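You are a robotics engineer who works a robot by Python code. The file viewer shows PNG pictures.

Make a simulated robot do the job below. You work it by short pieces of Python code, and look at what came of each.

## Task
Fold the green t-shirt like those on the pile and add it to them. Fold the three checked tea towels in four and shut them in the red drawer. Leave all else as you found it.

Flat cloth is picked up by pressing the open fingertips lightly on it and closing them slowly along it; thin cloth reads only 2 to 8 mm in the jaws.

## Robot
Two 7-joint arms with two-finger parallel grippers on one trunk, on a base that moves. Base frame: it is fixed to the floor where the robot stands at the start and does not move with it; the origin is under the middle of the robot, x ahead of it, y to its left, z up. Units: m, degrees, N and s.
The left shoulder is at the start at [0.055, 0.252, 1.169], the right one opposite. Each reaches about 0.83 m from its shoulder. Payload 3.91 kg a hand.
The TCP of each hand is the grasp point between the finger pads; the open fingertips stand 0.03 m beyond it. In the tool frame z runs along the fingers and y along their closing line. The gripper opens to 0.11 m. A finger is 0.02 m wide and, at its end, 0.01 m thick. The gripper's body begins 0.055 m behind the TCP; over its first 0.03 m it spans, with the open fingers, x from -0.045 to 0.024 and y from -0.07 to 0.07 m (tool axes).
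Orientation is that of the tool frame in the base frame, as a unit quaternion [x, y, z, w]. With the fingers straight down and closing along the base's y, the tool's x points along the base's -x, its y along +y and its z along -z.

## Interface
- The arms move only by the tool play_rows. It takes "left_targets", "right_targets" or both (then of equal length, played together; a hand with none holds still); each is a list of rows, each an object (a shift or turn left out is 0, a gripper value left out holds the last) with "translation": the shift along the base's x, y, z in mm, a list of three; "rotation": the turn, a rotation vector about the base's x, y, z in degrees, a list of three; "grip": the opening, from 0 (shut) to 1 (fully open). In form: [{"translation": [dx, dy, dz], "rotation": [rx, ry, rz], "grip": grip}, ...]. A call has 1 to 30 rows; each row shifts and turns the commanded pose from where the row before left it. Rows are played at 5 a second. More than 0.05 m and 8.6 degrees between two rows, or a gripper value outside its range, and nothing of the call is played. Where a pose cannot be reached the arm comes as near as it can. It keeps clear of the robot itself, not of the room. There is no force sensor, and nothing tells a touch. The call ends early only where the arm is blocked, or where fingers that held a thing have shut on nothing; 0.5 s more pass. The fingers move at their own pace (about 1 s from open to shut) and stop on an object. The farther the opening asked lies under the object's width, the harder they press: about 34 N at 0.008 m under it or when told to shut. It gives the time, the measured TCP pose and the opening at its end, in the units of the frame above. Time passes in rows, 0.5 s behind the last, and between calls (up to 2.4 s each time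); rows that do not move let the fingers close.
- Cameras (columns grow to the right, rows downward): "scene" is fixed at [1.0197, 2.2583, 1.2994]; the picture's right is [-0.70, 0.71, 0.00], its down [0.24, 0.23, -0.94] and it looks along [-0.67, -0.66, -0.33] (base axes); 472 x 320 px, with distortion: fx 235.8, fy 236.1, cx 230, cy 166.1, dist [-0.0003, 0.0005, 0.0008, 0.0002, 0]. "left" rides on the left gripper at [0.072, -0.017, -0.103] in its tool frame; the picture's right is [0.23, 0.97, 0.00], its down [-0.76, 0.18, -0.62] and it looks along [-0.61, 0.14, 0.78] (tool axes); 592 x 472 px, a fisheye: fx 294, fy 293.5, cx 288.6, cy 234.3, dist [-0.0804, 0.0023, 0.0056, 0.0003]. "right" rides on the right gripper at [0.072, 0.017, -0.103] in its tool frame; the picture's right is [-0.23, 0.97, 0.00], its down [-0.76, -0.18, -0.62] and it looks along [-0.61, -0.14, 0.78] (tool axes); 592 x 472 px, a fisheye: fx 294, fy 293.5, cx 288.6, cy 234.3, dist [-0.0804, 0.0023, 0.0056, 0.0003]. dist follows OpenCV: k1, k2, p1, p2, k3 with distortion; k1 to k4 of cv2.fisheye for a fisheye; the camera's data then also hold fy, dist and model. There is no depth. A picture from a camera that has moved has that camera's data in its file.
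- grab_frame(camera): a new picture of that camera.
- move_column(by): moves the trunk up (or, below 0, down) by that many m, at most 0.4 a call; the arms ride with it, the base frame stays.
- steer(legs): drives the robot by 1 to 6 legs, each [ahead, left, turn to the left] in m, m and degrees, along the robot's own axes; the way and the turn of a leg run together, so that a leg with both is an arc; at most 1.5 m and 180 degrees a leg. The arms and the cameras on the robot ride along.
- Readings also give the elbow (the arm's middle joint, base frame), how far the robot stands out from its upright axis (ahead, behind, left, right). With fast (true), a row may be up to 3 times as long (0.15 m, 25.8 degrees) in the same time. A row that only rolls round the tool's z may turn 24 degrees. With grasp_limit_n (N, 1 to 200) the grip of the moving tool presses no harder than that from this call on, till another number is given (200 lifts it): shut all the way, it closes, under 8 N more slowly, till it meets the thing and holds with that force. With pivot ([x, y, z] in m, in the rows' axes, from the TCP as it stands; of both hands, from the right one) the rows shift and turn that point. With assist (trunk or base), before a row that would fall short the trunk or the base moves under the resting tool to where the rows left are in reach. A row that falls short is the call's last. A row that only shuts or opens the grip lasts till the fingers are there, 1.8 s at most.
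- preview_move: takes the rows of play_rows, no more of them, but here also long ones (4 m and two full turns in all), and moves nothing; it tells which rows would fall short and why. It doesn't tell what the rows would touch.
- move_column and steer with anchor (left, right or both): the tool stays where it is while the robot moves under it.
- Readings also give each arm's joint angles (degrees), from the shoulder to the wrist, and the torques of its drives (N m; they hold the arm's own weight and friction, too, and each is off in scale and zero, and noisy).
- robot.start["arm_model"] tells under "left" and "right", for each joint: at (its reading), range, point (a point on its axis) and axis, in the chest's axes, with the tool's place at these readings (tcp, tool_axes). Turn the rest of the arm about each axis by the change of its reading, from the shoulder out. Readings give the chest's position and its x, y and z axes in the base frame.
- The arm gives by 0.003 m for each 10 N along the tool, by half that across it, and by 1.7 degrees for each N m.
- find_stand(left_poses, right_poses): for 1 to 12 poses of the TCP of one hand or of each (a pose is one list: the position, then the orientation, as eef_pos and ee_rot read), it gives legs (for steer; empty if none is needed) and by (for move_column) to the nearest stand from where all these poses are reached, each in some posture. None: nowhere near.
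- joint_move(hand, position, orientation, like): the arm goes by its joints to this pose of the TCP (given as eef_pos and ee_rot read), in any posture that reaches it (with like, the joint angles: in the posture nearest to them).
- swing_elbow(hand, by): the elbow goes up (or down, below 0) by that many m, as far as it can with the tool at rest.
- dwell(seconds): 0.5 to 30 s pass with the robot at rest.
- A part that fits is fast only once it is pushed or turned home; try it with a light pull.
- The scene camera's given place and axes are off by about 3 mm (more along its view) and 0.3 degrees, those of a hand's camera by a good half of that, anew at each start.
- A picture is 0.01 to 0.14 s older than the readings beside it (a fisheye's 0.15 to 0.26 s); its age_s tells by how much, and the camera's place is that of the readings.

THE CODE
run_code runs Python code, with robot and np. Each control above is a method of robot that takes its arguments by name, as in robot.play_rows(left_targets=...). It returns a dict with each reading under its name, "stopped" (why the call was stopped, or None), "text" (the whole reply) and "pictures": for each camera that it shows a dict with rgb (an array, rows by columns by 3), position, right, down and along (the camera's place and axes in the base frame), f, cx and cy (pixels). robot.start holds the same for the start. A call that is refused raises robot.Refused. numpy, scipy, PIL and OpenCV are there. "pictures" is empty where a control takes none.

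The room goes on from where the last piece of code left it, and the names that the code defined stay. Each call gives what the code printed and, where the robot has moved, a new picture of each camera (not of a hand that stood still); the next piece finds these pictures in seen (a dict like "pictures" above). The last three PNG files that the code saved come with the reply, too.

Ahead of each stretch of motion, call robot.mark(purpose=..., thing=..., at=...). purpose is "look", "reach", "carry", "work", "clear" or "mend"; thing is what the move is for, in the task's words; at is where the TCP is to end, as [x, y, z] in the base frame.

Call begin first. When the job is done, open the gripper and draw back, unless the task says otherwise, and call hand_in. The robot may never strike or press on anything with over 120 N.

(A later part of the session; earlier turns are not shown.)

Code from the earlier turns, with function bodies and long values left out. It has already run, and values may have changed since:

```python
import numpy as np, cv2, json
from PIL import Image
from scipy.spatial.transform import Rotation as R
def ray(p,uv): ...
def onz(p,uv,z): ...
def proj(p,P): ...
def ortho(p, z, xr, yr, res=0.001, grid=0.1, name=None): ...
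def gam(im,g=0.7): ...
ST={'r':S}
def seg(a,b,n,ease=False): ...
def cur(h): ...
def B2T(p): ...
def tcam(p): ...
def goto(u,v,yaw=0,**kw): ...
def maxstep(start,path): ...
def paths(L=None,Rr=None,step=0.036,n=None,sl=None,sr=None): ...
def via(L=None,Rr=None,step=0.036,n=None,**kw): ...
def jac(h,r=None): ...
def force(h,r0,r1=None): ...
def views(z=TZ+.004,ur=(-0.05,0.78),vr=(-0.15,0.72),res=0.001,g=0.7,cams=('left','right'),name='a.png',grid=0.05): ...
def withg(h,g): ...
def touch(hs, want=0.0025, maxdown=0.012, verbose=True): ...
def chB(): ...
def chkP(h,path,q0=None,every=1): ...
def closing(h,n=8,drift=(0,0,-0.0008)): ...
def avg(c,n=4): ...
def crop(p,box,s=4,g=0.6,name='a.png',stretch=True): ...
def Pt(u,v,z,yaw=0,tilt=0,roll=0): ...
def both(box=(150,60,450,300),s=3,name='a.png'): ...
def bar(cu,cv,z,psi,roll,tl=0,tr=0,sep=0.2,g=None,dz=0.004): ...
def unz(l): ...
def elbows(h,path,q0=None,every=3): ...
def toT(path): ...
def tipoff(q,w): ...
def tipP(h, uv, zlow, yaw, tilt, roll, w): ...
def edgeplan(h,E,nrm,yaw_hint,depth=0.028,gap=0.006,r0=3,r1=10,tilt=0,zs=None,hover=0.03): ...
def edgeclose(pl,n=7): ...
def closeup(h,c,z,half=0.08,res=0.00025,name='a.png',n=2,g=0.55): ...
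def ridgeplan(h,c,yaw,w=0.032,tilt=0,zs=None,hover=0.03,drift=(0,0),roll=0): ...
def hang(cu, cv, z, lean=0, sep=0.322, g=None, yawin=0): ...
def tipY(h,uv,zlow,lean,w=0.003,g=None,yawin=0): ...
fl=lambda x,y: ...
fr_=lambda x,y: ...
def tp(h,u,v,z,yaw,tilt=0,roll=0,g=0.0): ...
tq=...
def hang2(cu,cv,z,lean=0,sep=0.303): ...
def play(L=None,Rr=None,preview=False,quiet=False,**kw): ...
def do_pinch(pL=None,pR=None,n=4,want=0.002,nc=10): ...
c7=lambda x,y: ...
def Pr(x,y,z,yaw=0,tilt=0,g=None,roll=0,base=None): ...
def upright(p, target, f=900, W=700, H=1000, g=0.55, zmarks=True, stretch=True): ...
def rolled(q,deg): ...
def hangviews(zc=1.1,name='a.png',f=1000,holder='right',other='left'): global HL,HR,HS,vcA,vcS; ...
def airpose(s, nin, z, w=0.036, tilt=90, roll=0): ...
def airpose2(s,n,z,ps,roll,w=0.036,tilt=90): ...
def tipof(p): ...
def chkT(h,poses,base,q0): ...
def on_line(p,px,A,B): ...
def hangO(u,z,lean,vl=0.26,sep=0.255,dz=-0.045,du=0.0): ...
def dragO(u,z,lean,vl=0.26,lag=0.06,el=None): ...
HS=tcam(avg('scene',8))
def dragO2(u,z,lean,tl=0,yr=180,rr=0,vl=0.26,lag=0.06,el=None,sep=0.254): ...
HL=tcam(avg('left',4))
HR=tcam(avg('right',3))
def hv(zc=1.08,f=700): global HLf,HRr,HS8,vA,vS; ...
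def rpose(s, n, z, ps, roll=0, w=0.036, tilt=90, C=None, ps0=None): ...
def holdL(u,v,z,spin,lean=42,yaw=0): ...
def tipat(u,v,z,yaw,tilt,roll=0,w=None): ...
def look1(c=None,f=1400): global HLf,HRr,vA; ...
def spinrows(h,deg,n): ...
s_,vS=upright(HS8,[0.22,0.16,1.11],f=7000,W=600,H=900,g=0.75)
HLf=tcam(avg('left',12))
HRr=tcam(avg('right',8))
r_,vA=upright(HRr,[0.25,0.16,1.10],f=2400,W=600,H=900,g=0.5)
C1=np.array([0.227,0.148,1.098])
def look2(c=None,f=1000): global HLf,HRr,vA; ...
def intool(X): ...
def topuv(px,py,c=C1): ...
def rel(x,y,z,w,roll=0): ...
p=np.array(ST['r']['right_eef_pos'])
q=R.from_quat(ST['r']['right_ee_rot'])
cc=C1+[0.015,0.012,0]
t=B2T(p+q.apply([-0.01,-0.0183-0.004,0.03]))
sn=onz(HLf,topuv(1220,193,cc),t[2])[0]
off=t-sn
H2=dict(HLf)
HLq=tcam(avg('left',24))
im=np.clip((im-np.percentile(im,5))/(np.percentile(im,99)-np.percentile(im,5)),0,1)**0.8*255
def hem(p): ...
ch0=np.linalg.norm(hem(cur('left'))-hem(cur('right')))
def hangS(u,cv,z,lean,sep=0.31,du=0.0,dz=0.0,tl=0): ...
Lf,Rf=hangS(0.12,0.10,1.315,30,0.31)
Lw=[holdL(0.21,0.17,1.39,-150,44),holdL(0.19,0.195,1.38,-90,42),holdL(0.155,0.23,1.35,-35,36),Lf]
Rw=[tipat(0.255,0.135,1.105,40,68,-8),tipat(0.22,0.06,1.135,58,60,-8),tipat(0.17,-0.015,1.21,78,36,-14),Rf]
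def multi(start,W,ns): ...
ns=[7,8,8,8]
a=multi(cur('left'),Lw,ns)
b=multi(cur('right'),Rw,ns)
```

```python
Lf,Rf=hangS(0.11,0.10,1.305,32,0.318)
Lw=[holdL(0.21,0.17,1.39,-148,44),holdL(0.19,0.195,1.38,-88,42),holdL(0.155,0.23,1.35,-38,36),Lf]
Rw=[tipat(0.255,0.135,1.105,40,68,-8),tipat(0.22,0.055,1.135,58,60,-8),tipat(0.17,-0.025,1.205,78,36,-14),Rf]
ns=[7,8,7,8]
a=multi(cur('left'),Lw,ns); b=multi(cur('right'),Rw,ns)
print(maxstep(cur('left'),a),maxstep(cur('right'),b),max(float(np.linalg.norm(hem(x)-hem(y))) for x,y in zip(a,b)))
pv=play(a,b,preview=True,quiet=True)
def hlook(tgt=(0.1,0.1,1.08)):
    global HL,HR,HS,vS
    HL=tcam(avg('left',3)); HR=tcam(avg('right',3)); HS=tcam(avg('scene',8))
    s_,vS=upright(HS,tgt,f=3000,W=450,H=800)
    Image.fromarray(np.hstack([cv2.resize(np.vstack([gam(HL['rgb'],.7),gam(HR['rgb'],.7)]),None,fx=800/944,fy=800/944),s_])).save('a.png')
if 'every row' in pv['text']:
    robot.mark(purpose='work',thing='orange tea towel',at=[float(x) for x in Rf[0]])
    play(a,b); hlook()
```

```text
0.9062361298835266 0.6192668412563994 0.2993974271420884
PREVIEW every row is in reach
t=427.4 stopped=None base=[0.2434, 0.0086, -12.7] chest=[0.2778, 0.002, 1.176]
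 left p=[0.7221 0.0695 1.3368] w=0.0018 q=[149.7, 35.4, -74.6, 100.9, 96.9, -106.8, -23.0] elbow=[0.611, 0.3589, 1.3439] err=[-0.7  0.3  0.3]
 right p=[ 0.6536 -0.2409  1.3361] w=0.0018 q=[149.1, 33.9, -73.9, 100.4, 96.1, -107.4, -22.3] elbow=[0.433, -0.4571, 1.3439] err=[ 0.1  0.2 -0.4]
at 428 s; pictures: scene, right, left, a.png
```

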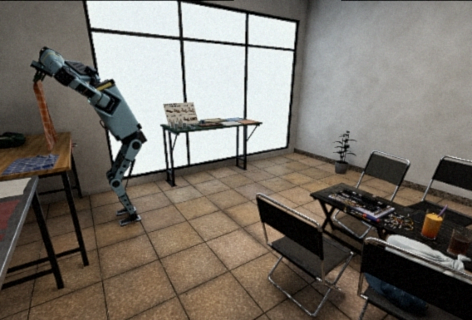

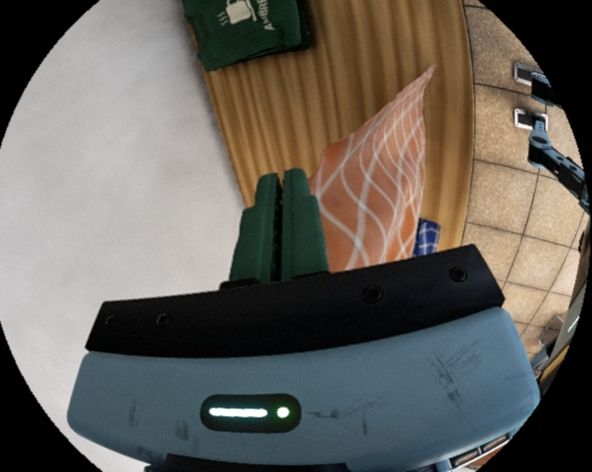

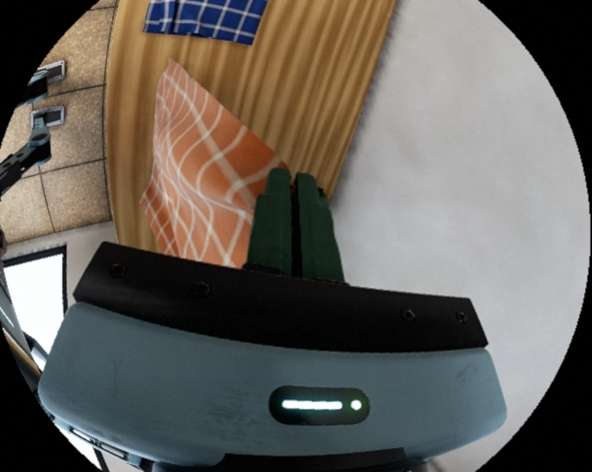

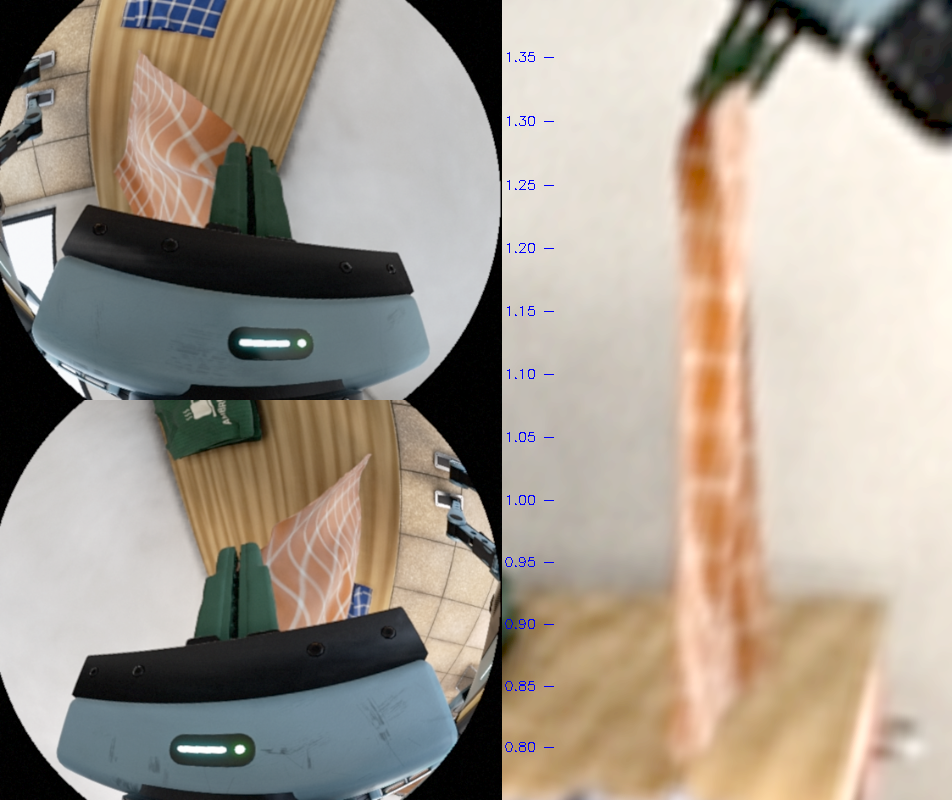

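```python
cv=0.098; sp=0.320
L,Rr=unz([hangS(0.03,cv,1.30,26,sp),hangS(-0.035,cv,1.265,17,sp),hangS(-0.045,cv,1.17,8,sp),hangS(0.04,cv,1.10,3,sp),hangS(0.18,cv,1.07,0,sp),hangS(0.315,cv,1.07,5,sp)])
a,b=paths(L,Rr,step=0.030); print(len(a))
pv=play(a,b,preview=True,quiet=True)
if 'every row' in pv['text']:
    robot.mark(purpose='work',thing='orange tea towel',at=[float(x) for x in Rr[-1][0]])
    play(a,b); hlook((0.2,0.1,0.95))
    Image.fromarray(np.hstack([gam(ortho(c,0.802,(-0.05,0.40),(-0.15,0.38),0.0007,0.05),0.6) for c in (HL,HR)])).save('b.png')
```

```text
22
PREVIEW right hand would fall short: row 5, 6, 7, 8, 9, 22 (row 5: the arm would meet the robot's body; short by 0.015 m and 2.0 degrees; another posture of the arm reaches the last pose; with assist the robot looks for a place from which the rows are in reach)
at 430 s; pictures: scene
```

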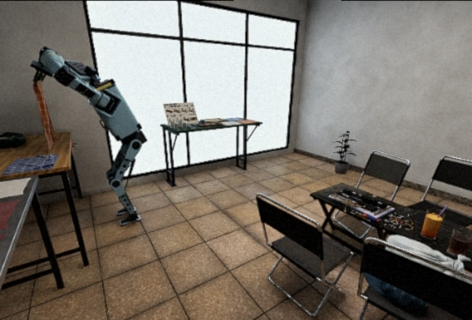

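```python
for near in ([(0.045,1.30,24),(-0.015,1.262,12),(-0.04,1.17,1)],[(0.05,1.295,22),(-0.005,1.255,10),(-0.035,1.165,-1)],[(0.06,1.295,22),(0.005,1.25,10),(-0.025,1.15,-2)]):
    L,Rr=unz([hangS(u,cv,z,l,sp) for u,z,l in near+[(0.04,1.09,1),(0.18,1.07,4),(0.315,1.07,14)]])
    a,b=paths(L,Rr,step=0.028); print(len(a))
    pv=play(a,b,preview=True,quiet=True)
    if 'every row' in pv['text']:
        robot.mark(purpose='work',thing='orange tea towel',at=[float(x) for x in Rr[-1][0]])
        play(a,b); hlook((0.2,0.1,0.95))
        Image.fromarray(np.hstack([gam(ortho(c,0.802,(-0.05,0.40),(-0.15,0.38),0.0007,0.05),0.6) for c in (HL,HR)])).save('b.png')
        break
```

```text
22
PREVIEW every row is in reach
t=434.8 stopped=None base=[0.2434, 0.0086, -12.7] chest=[0.2775, 0.0022, 1.1777]
 left p=[0.9317 0.0214 1.1011] w=0.0018 q=[124.1, 19.0, -88.3, 58.0, 87.1, -89.1, -51.2] elbow=[0.679, 0.2521, 1.231] err=[ 0.6 -0.3 -0.8]
 right p=[ 0.8613 -0.2904  1.1017] w=0.0018 q=[124.4, 18.5, -89.0, 58.0, 87.6, -88.7, -50.5] elbow=[0.534, -0.393, 1.2329] err=[-0.   0.2 -0.2]
at 435 s; pictures: scene, right, left, a.png, b.png
```

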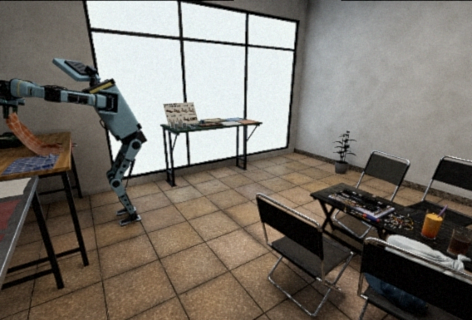

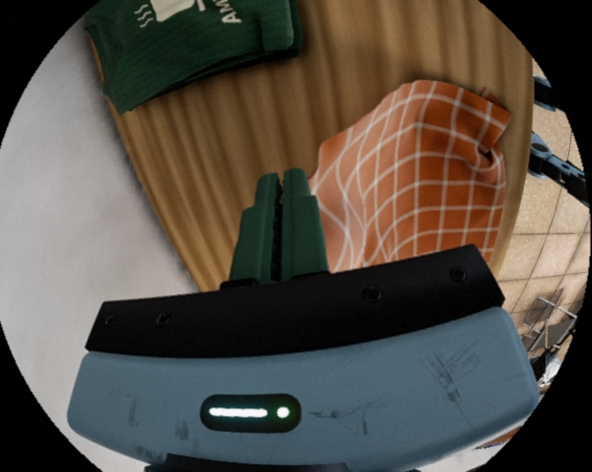

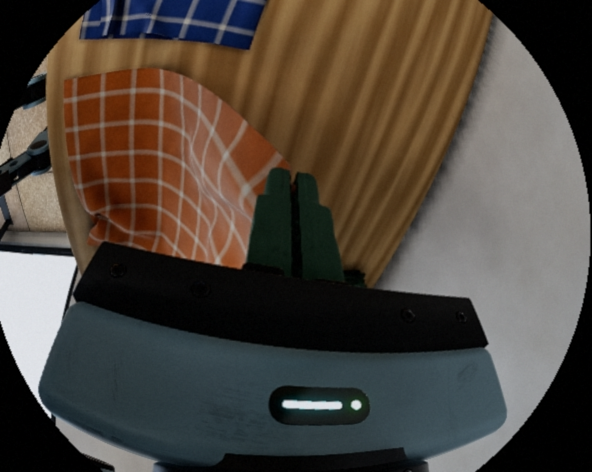

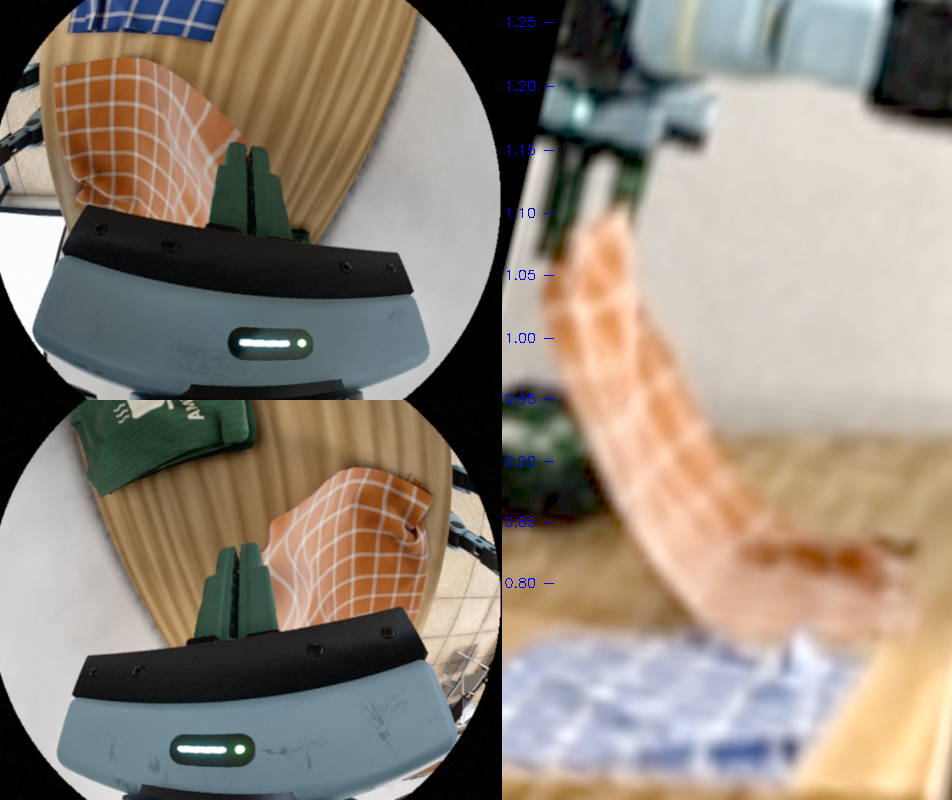

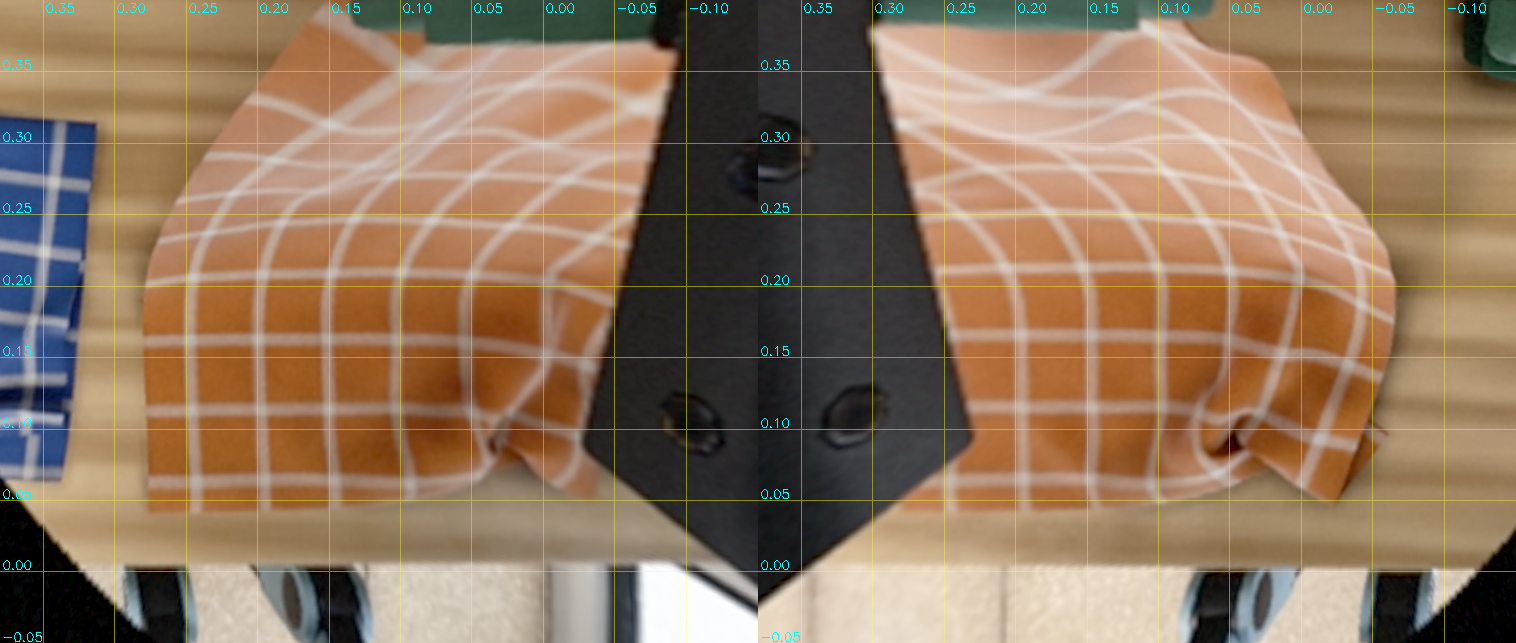

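```python
L,Rr=unz([hangS(0.24,cv,1.16,18,sp),hangS(0.16,cv,1.27,27,sp),hangS(0.10,cv,1.33,34,sp)])
a,b=paths(L,Rr,step=0.03); pv=play(a,b,preview=True,quiet=True)
if 'every row' in pv['text']:
    robot.mark(purpose='mend',thing='orange tea towel',at=[float(x) for x in Rr[-1][0]])
    play(a,b,quiet=True)
    goto(-0.47,0.098,0)
    L,Rr=unz([hangS(-0.055,cv,1.31,27,sp),hangS(-0.075,cv,1.24,15,sp),hangS(-0.07,cv,1.14,6,sp)])
    a,b=paths(L,Rr,step=0.028); pv=play(a,b,preview=True,quiet=True)
    if 'every row' in pv['text']:
        play(a,b)
    hlook((-0.05,0.1,0.95))
```

```text
PREVIEW every row is in reach
t=441.2 stopped=None base=[0.133, 0.0412, -12.7] chest=[0.1692, 0.0286, 1.1771]
 left p=[0.6031 0.0974 1.3618] w=0.0018 q=[152.8, 34.7, -74.4, 99.5, 97.7, -107.6, -23.1] elbow=[0.4938, 0.3841, 1.359] err=[0. 0. 0.]
 right p=[ 0.5335 -0.2148  1.3613] w=0.0018 q=[153.9, 34.4, -76.0, 99.4, 98.3, -106.4, -23.1] elbow=[0.309, -0.4289, 1.3631] err=[0. 0. 0.]
baseT [-0.4754  0.103  -0.1   ]
PREVIEW every row is in reach
t=443.9 stopped=None base=[0.1327, 0.0412, -12.7] chest=[0.1702, 0.0284, 1.1768]
 left p=[0.5618 0.1044 1.1705] w=0.0018 q=[138.6, 40.9, -83.9, 116.2, 111.4, -100.1, -12.1] elbow=[0.524, 0.4081, 1.2871] err=[ 2.4 -0.3 -0.5]
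 right p=[ 0.4911 -0.2081  1.1707] w=0.0018 q=[137.0, 41.0, -81.9, 116.4, 110.7, -101.2, -11.6] elbow=[0.3298, -0.4671, 1.2811] err=[ 1.5 -0.5 -0.3]
at 444 s; pictures: scene, right, left, a.png
```

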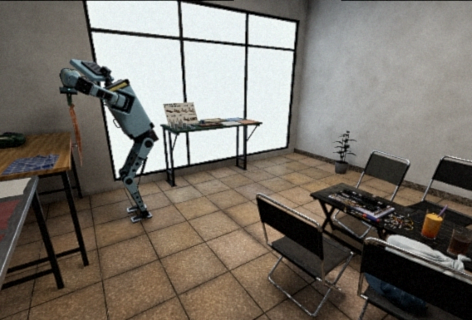

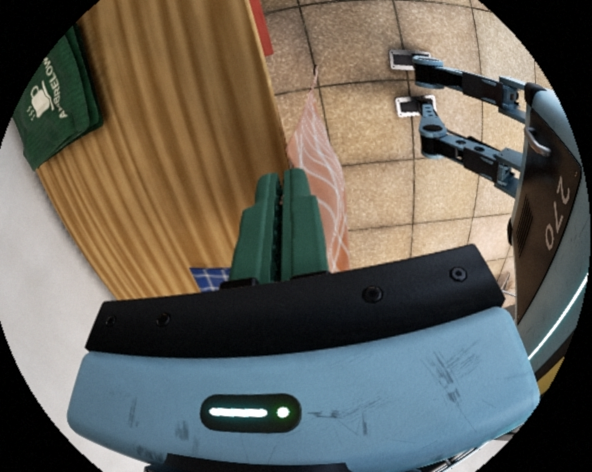

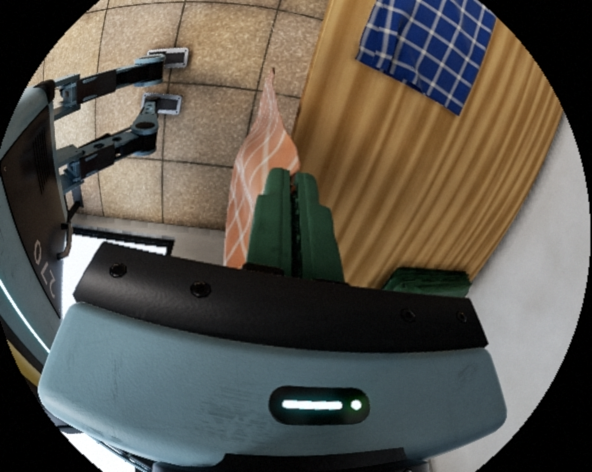

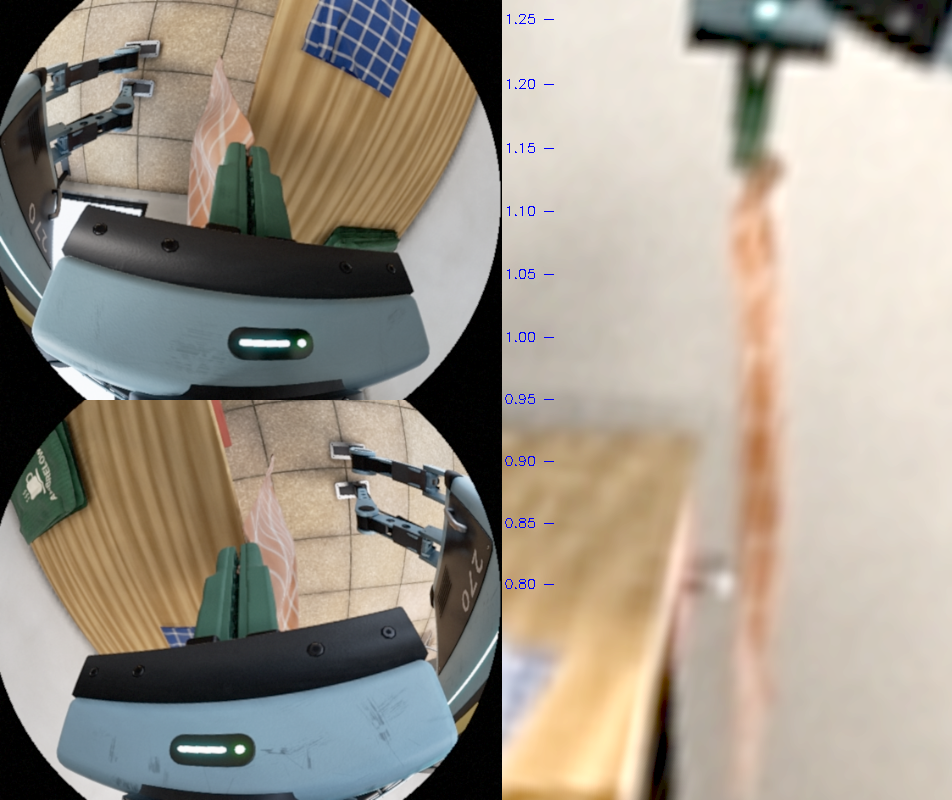

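```python
robot.mark(purpose='work',thing='orange tea towel',at=[float(x) for x in hangS(0.325,cv,1.08,8,sp)[1][0]])
goto(-0.29,0.098,0)
print(tipof(cur('left')),tipof(cur('right')))
L,Rr=unz([hangS(0.22,cv,1.10,4,sp),hangS(0.325,cv,1.08,8,sp)])
a,b=paths(L,Rr,step=0.026); pv=play(a,b,preview=True,quiet=True)
if 'every row' in pv['text']:
    play(a,b); hlook((0.2,0.1,0.95))
    Image.fromarray(np.hstack([gam(ortho(c,0.802,(-0.05,0.40),(-0.15,0.38),0.0007,0.05),0.6) for c in (HL,HR)])).save('b.png')
```

```text
t=446.4 stopped=None base=[0.3171, -0.0109, -12.7] chest=[0.3533, -0.0174, 1.1768]
 left p=[0.745  0.0586 1.1707] w=0.0018 q=[138.6, 41.0, -83.9, 116.2, 111.4, -100.1, -12.1] elbow=[0.7081, 0.362, 1.2868] err=[0. 0. 0.]
 right p=[ 0.6745 -0.2539  1.1712] w=0.0018 q=[137.0, 40.9, -81.9, 116.3, 110.7, -101.2, -11.6] elbow=[0.514, -0.512, 1.281] err=[0. 0. 0.]
baseT [-0.2844  0.0923 -0.1   ]
[0.1212 0.2535 1.1409] [ 0.1207 -0.067   1.1414]
PREVIEW every row is in reach
t=449.4 stopped=None base=[0.3173, -0.011, -12.7] chest=[0.3541, -0.0178, 1.1766]
 left p=[0.9441 0.0186 1.1107] w=0.0018 q=[128.0, 26.5, -90.8, 74.6, 95.2, -93.4, -41.9] elbow=[0.748, 0.2772, 1.2459] err=[ 0.2 -0.2 -0.6]
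 right p=[ 0.8738 -0.2938  1.1109] w=0.0018 q=[126.6, 25.1, -88.4, 73.8, 93.5, -94.9, -41.1] elbow=[0.5901, -0.4461, 1.2399] err=[-0.3 -0.3 -0.4]
at 450 s; pictures: scene, right, left, a.png, b.png
```

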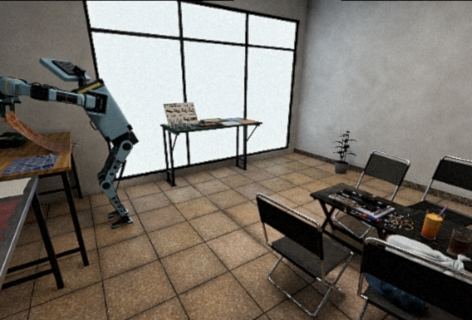

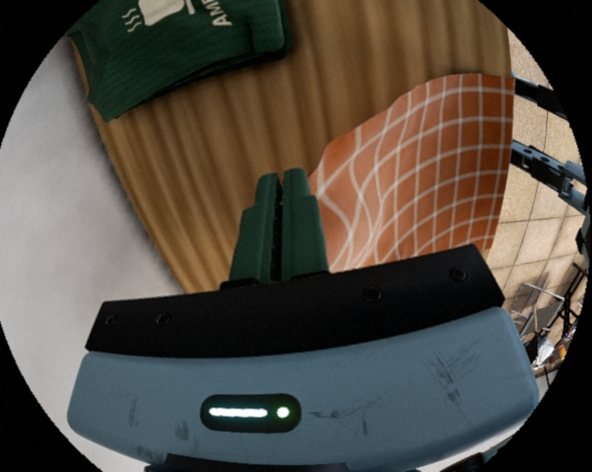

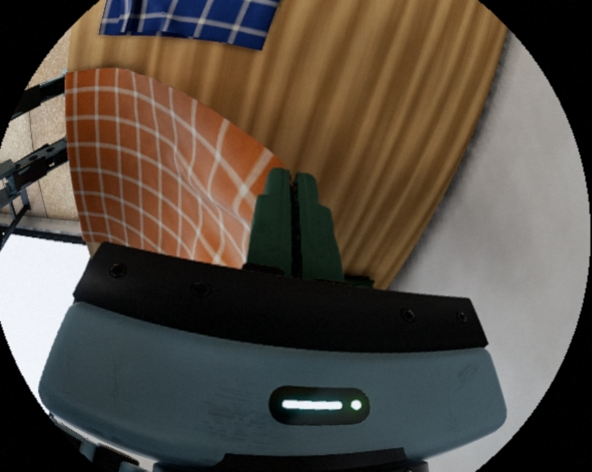

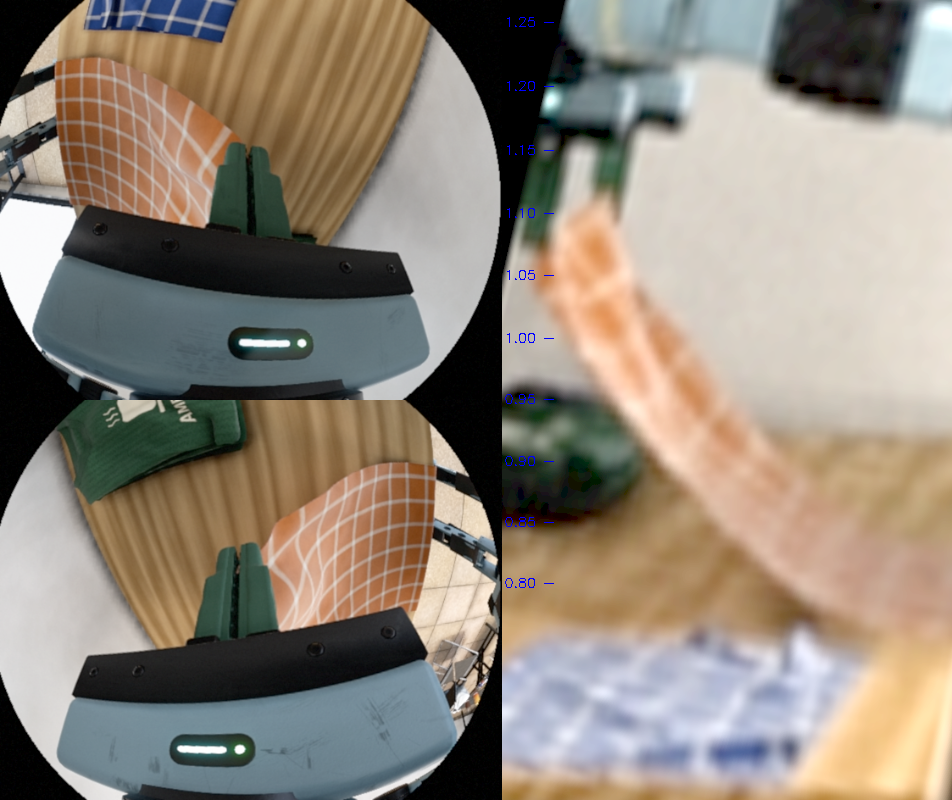

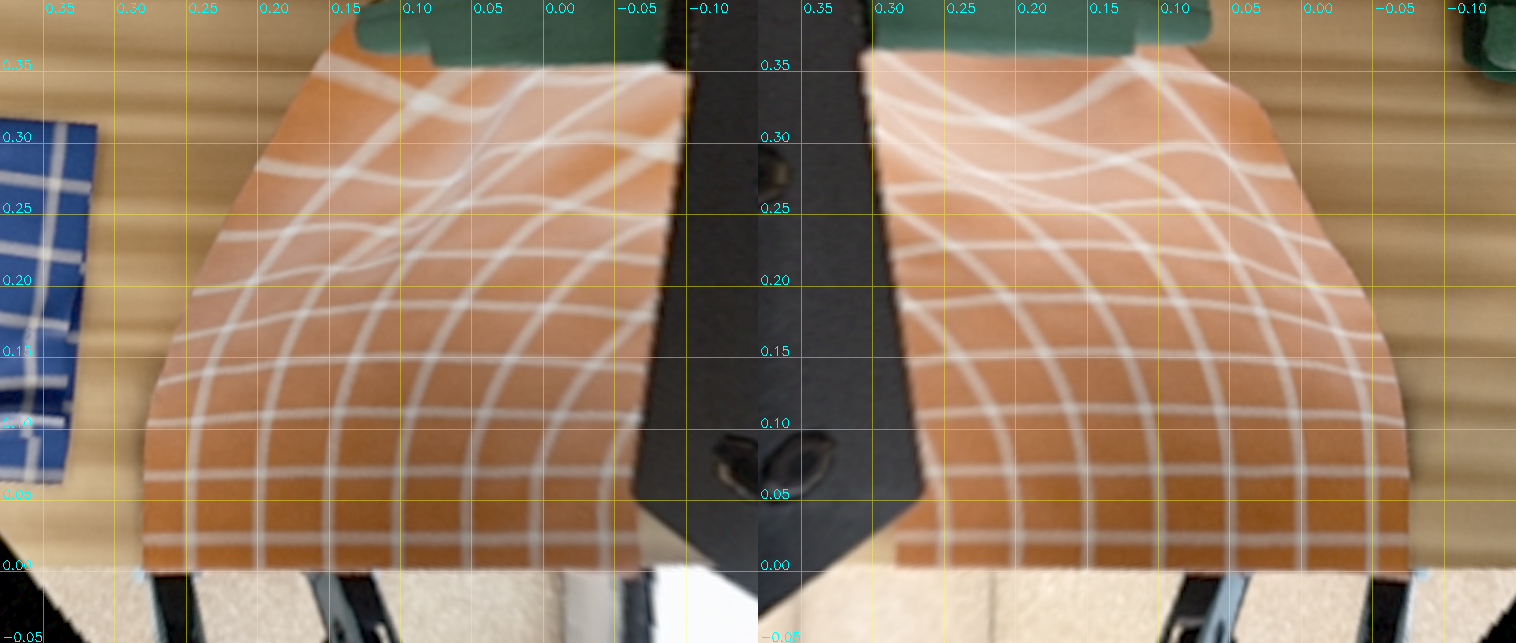

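```python
cv=0.101; sp=0.328
L,Rr=unz([hangS(0.35,cv,1.07,10,sp)])
via(L,Rr,n=3); hlook((0.2,0.1,0.95))
Image.fromarray(np.hstack([gam(ortho(c,0.802,(-0.02,0.25),(-0.12,0.33),0.0006,0.05),0.6) for c in (HL,HR)])).save('b.png')
```

```text
t=451.6 stopped=None base=[0.3173, -0.011, -12.7] chest=[0.3542, -0.0177, 1.1767]
 left p=[0.9688 0.0207 1.102 ] w=0.0018 q=[126.8, 25.3, -91.2, 70.1, 92.6, -91.1, -45.3] elbow=[0.75, 0.27, 1.24] err=[0.  0.3 0.5]
 right p=[ 0.8971 -0.2991  1.1011] w=0.0018 q=[126.1, 23.2, -90.2, 69.0, 92.1, -91.5, -44.2] elbow=[0.5971, -0.4359, 1.238] err=[-0.1  0.6 -0.4]
at 452 s; pictures: scene, right, left, a.png, b.png
```

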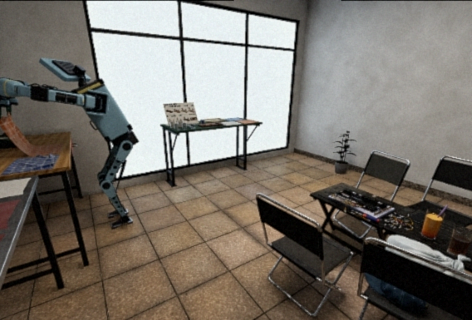

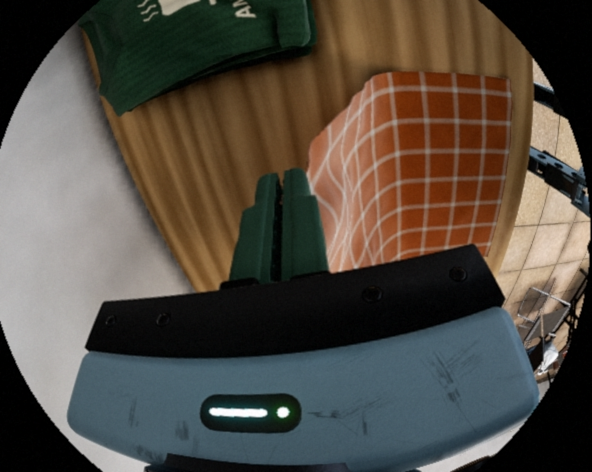

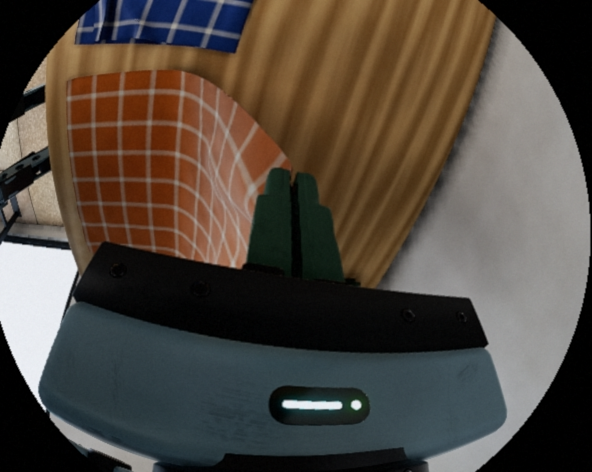

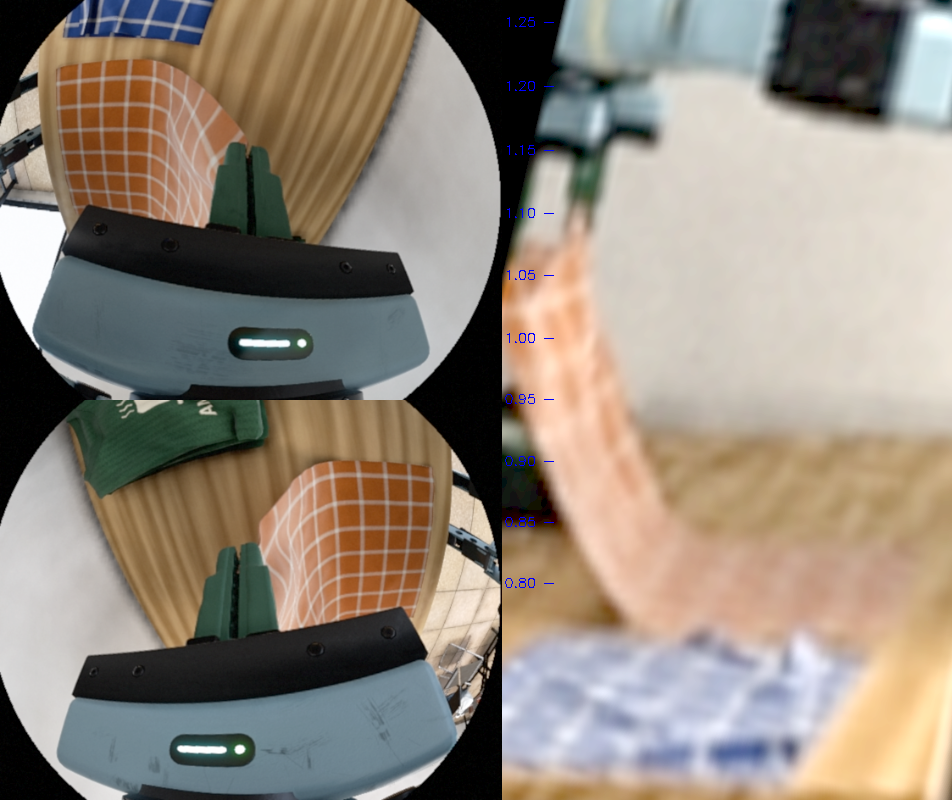

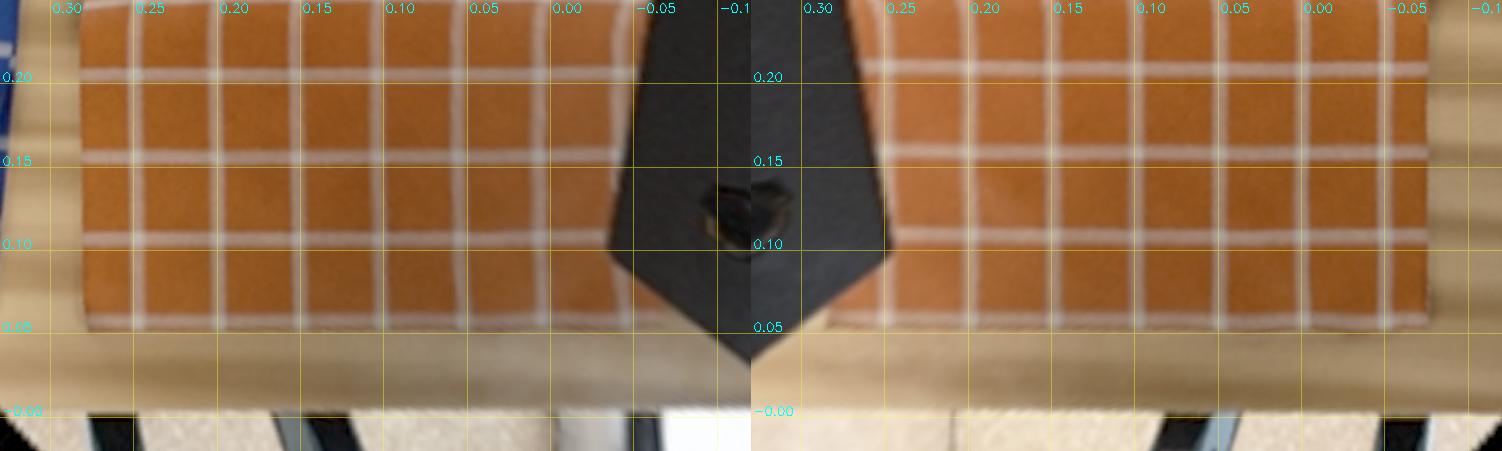

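```python
HL=tcam(avg('left',8)); HR=tcam(avg('right',8)); HS=tcam(avg('scene',16))
a_=gam(ortho(HL,0.802,(-0.01,0.13),(0.12,0.32),0.00025,0.0),0.6); b_=gam(ortho(HR,0.802,(-0.01,0.13),(-0.10,0.10),0.00025,0.0),0.6)
Image.fromarray(np.hstack([a_,b_])).save('a.png')
s_,_=upright(HS,[0.08,0.2,0.81],f=9000,W=900,H=600,g=0.8); Image.fromarray(s_).save('b.png')
```

```text
at 453 s; pictures: a.png, b.png
```

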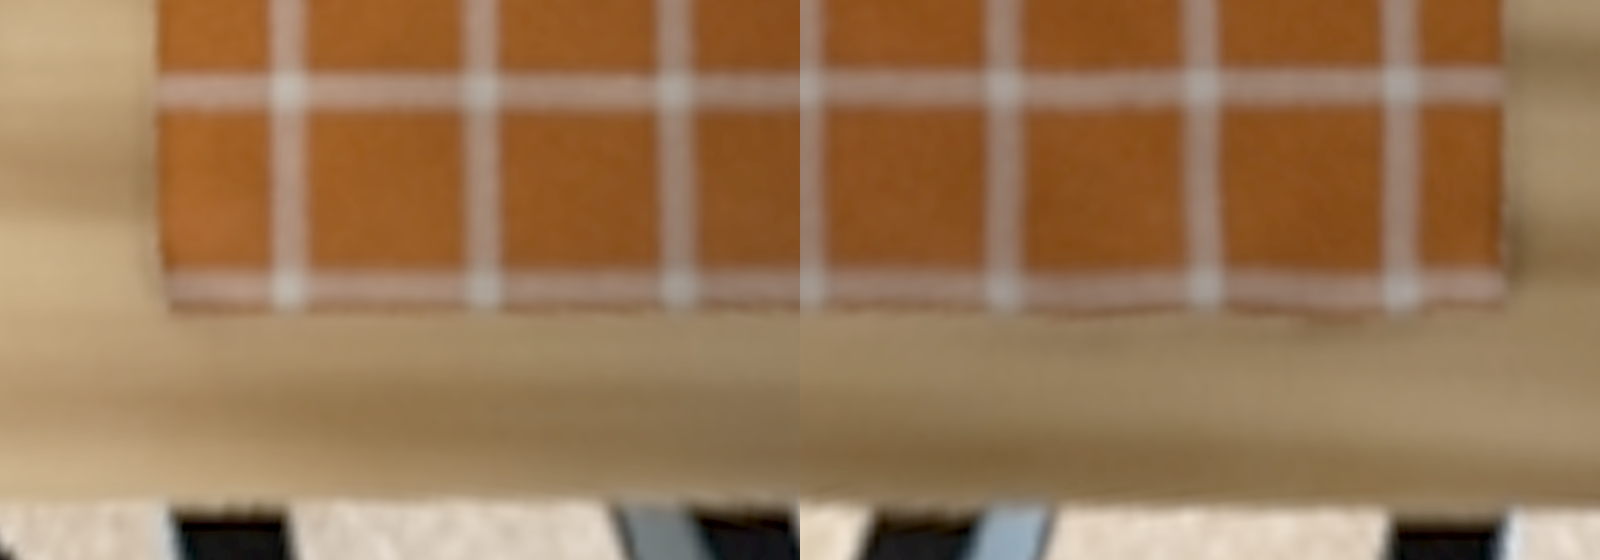

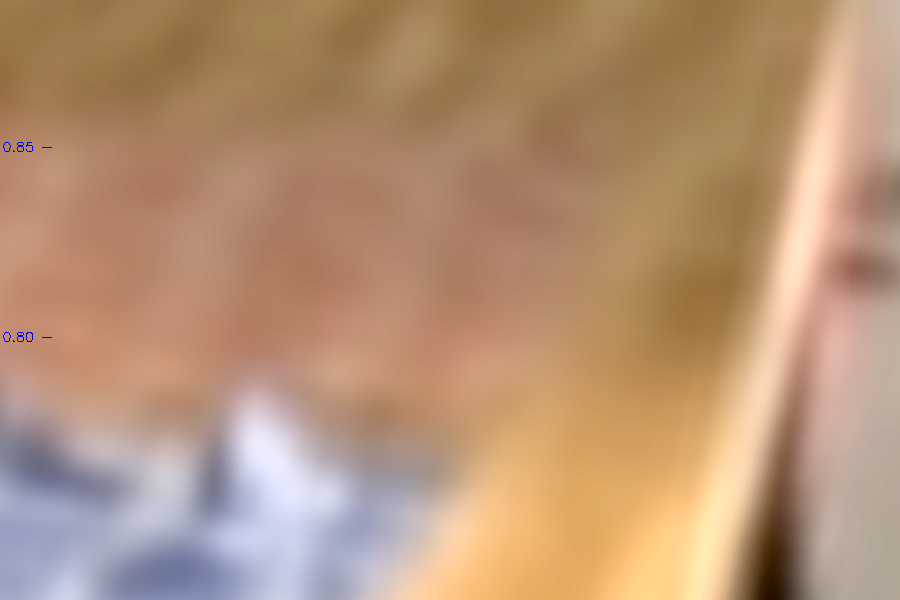

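```python
cv=0.1025; sp=0.333
for lean in (36,28,20):
    seq=[(0.362,1.0,8),(0.33,0.965,8),(0.25,0.935,12),(0.16,0.885,lean*0.7),(0.078,0.842,lean),(0.064,0.809,lean)]
    L,Rr=unz([hangS(u,cv,z,l,sp,dz=0.003) for u,z,l in seq])
    a,b=paths(L,Rr,step=0.022); print(len(a))
    pv=play(a,b,preview=True,quiet=True)
    if 'every row' in pv['text']:
        robot.mark(purpose='work',thing='orange tea towel',at=[float(x) for x in Rr[-1][0]])
        play(a,b); break
HL=tcam(avg('left',3)); HR=tcam(avg('right',3))
Image.fromarray(np.hstack([gam(ortho(c,0.805,(-0.02,0.36),(-0.14,0.34),0.0006,0.05),0.6) for c in (HL,HR)])).save('b.png')
```

```text
21
PREVIEW left hand would fall short: row 17, 18, 19 (row 17: joint 4 at its end (1 is at the shoulder); short by 0.009 m and 1.0 degrees; the last pose is in reach with the trunk moved by 0.05 m; with assist the robot looks for a place from which the rows are in reach)
right hand would fall short: row 18 (row 18: joint 4 at its end (1 is at the shoulder); short by 0.018 m and 2.0 degrees; another posture of the arm reaches the last pose; with assist the robot looks for a place from which the rows are in reach)
21
PREVIEW left hand would fall short: row 18, 19 (row 18: joint 4 at its end (1 is at the shoulder); short by 0.003 m and 0.0 degrees; another posture of the arm reaches the last pose; with assist the robot looks for a place from which the rows are in reach)
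21
PREVIEW every row is in reach
t=457.5 stopped=None base=[0.3173, -0.011, -12.7] chest=[0.3541, -0.0177, 1.1771]
 left p=[0.6852 0.088  0.8413] w=0.0018 q=[100.2, 46.0, -112.5, 140.4, 39.1, -81.9, 13.2] elbow=[0.7109, 0.3861, 1.1] err=[-0.4  0.2  0.2]
 right p=[ 0.6128 -0.2372  0.8434] w=0.0018 q=[100.3, 41.9, -111.7, 139.3, 40.5, -83.5, 15.4] elbow=[0.5229, -0.5212, 1.0978] err=[-0.2 -0.  -0.7]
at 457 s; pictures: scene, right, left, b.png
```

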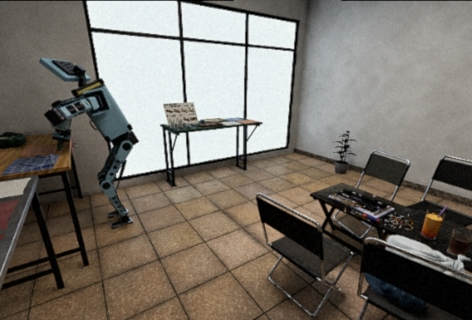

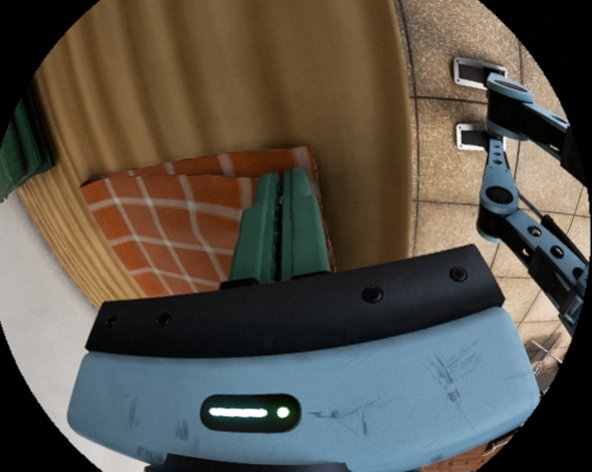

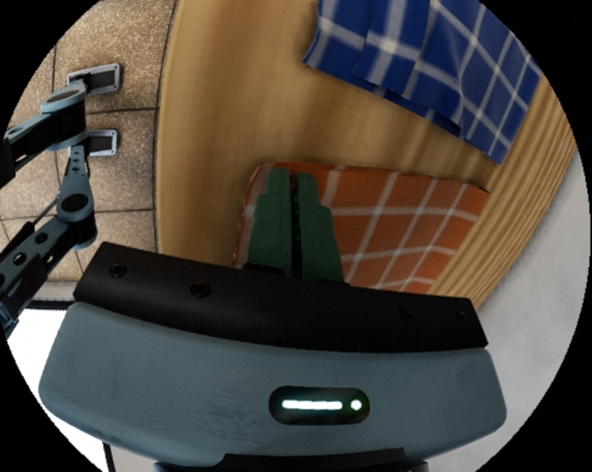

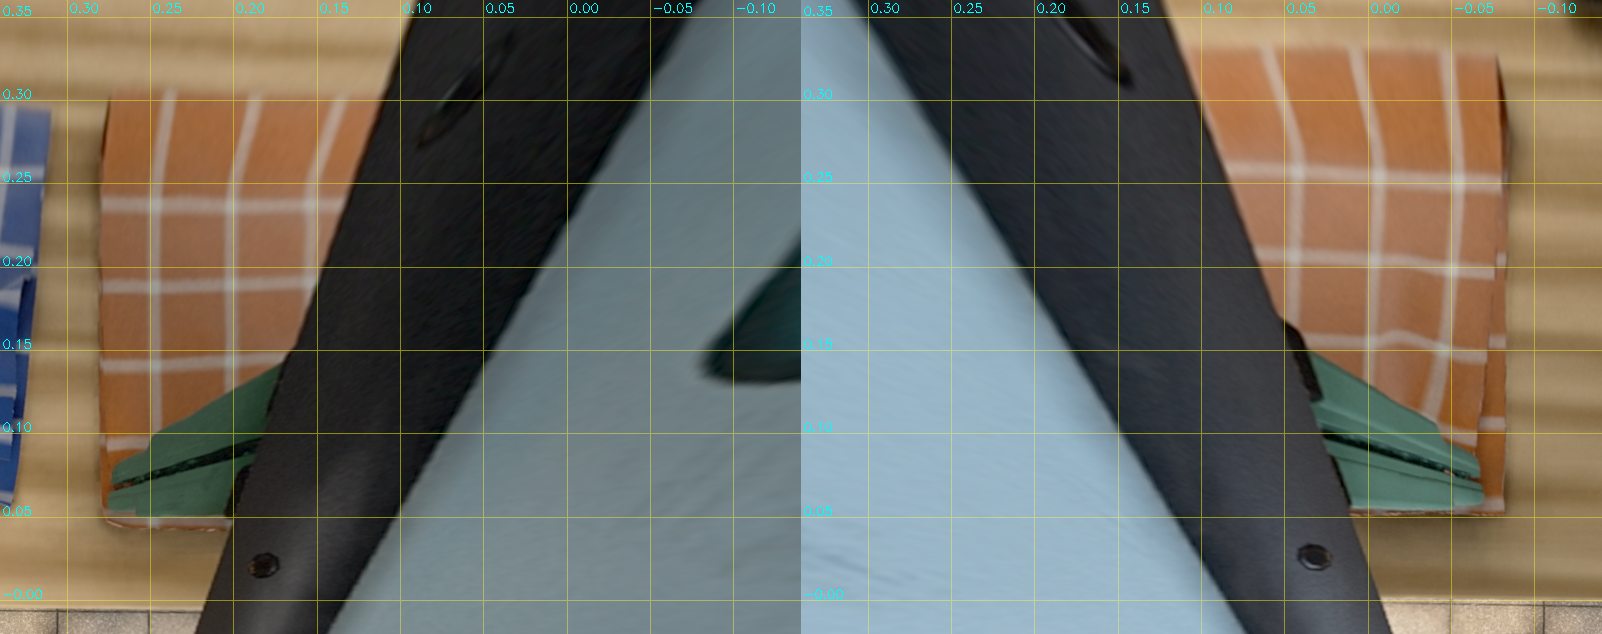

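```python
def relS(u,z,l,g,cv=0.1,sp=0.338,dz=0.003): return tp('left',u,cv+sp/2,z,-90,0,l,g),tp('right',u,cv-sp/2,z+dz,90,0,-l,g)
seq=[relS(0.060,0.809,19,0.006,0.101,0.336),relS(0.052,0.809,16,0.02),relS(0.043,0.809,12,0.036),relS(0.034,0.812,8,0.046),relS(0.026,0.825,5,0.05),relS(0.028,0.855,3,0.05),relS(0.05,0.89,2,0.05),relS(0.08,0.925,2,0.05),relS(0.11,0.95,2,0.05)]
L,Rr=unz(seq)
pv=play(L,Rr,preview=True,quiet=True)
if 'every row' in pv['text']:
    robot.mark(purpose='clear',thing='orange tea towel',at=[float(x) for x in Rr[-1][0]])
    play(L,Rr)
    V9={c:avg(c,3) for c in('left','right')}
    Image.fromarray(np.hstack([gam(ortho(tcam(V9[c]),0.805,(-0.02,0.36),(-0.14,0.34),0.0006,0.05),0.6) for c in V9])).save('b.png')
```

```text
PREVIEW every row is in reach
t=459.7 stopped=None base=[0.3173, -0.011, -12.7] chest=[0.3543, -0.0176, 1.1769]
 left p=[0.7396 0.0762 0.981 ] w=0.0501 q=[119.7, 46.6, -96.5, 127.1, 90.3, -85.5, -9.4] elbow=[0.719, 0.3849, 1.1921] err=[ 0.1  0.4 -0.2]
 right p=[ 0.6661 -0.2536  0.984 ] w=0.0498 q=[118.6, 44.0, -94.7, 126.3, 90.4, -86.7, -7.9] elbow=[0.5242, -0.5289, 1.1892] err=[ 0.3  0.5 -0.2]
at 460 s; pictures: scene, right, left, b.png
```

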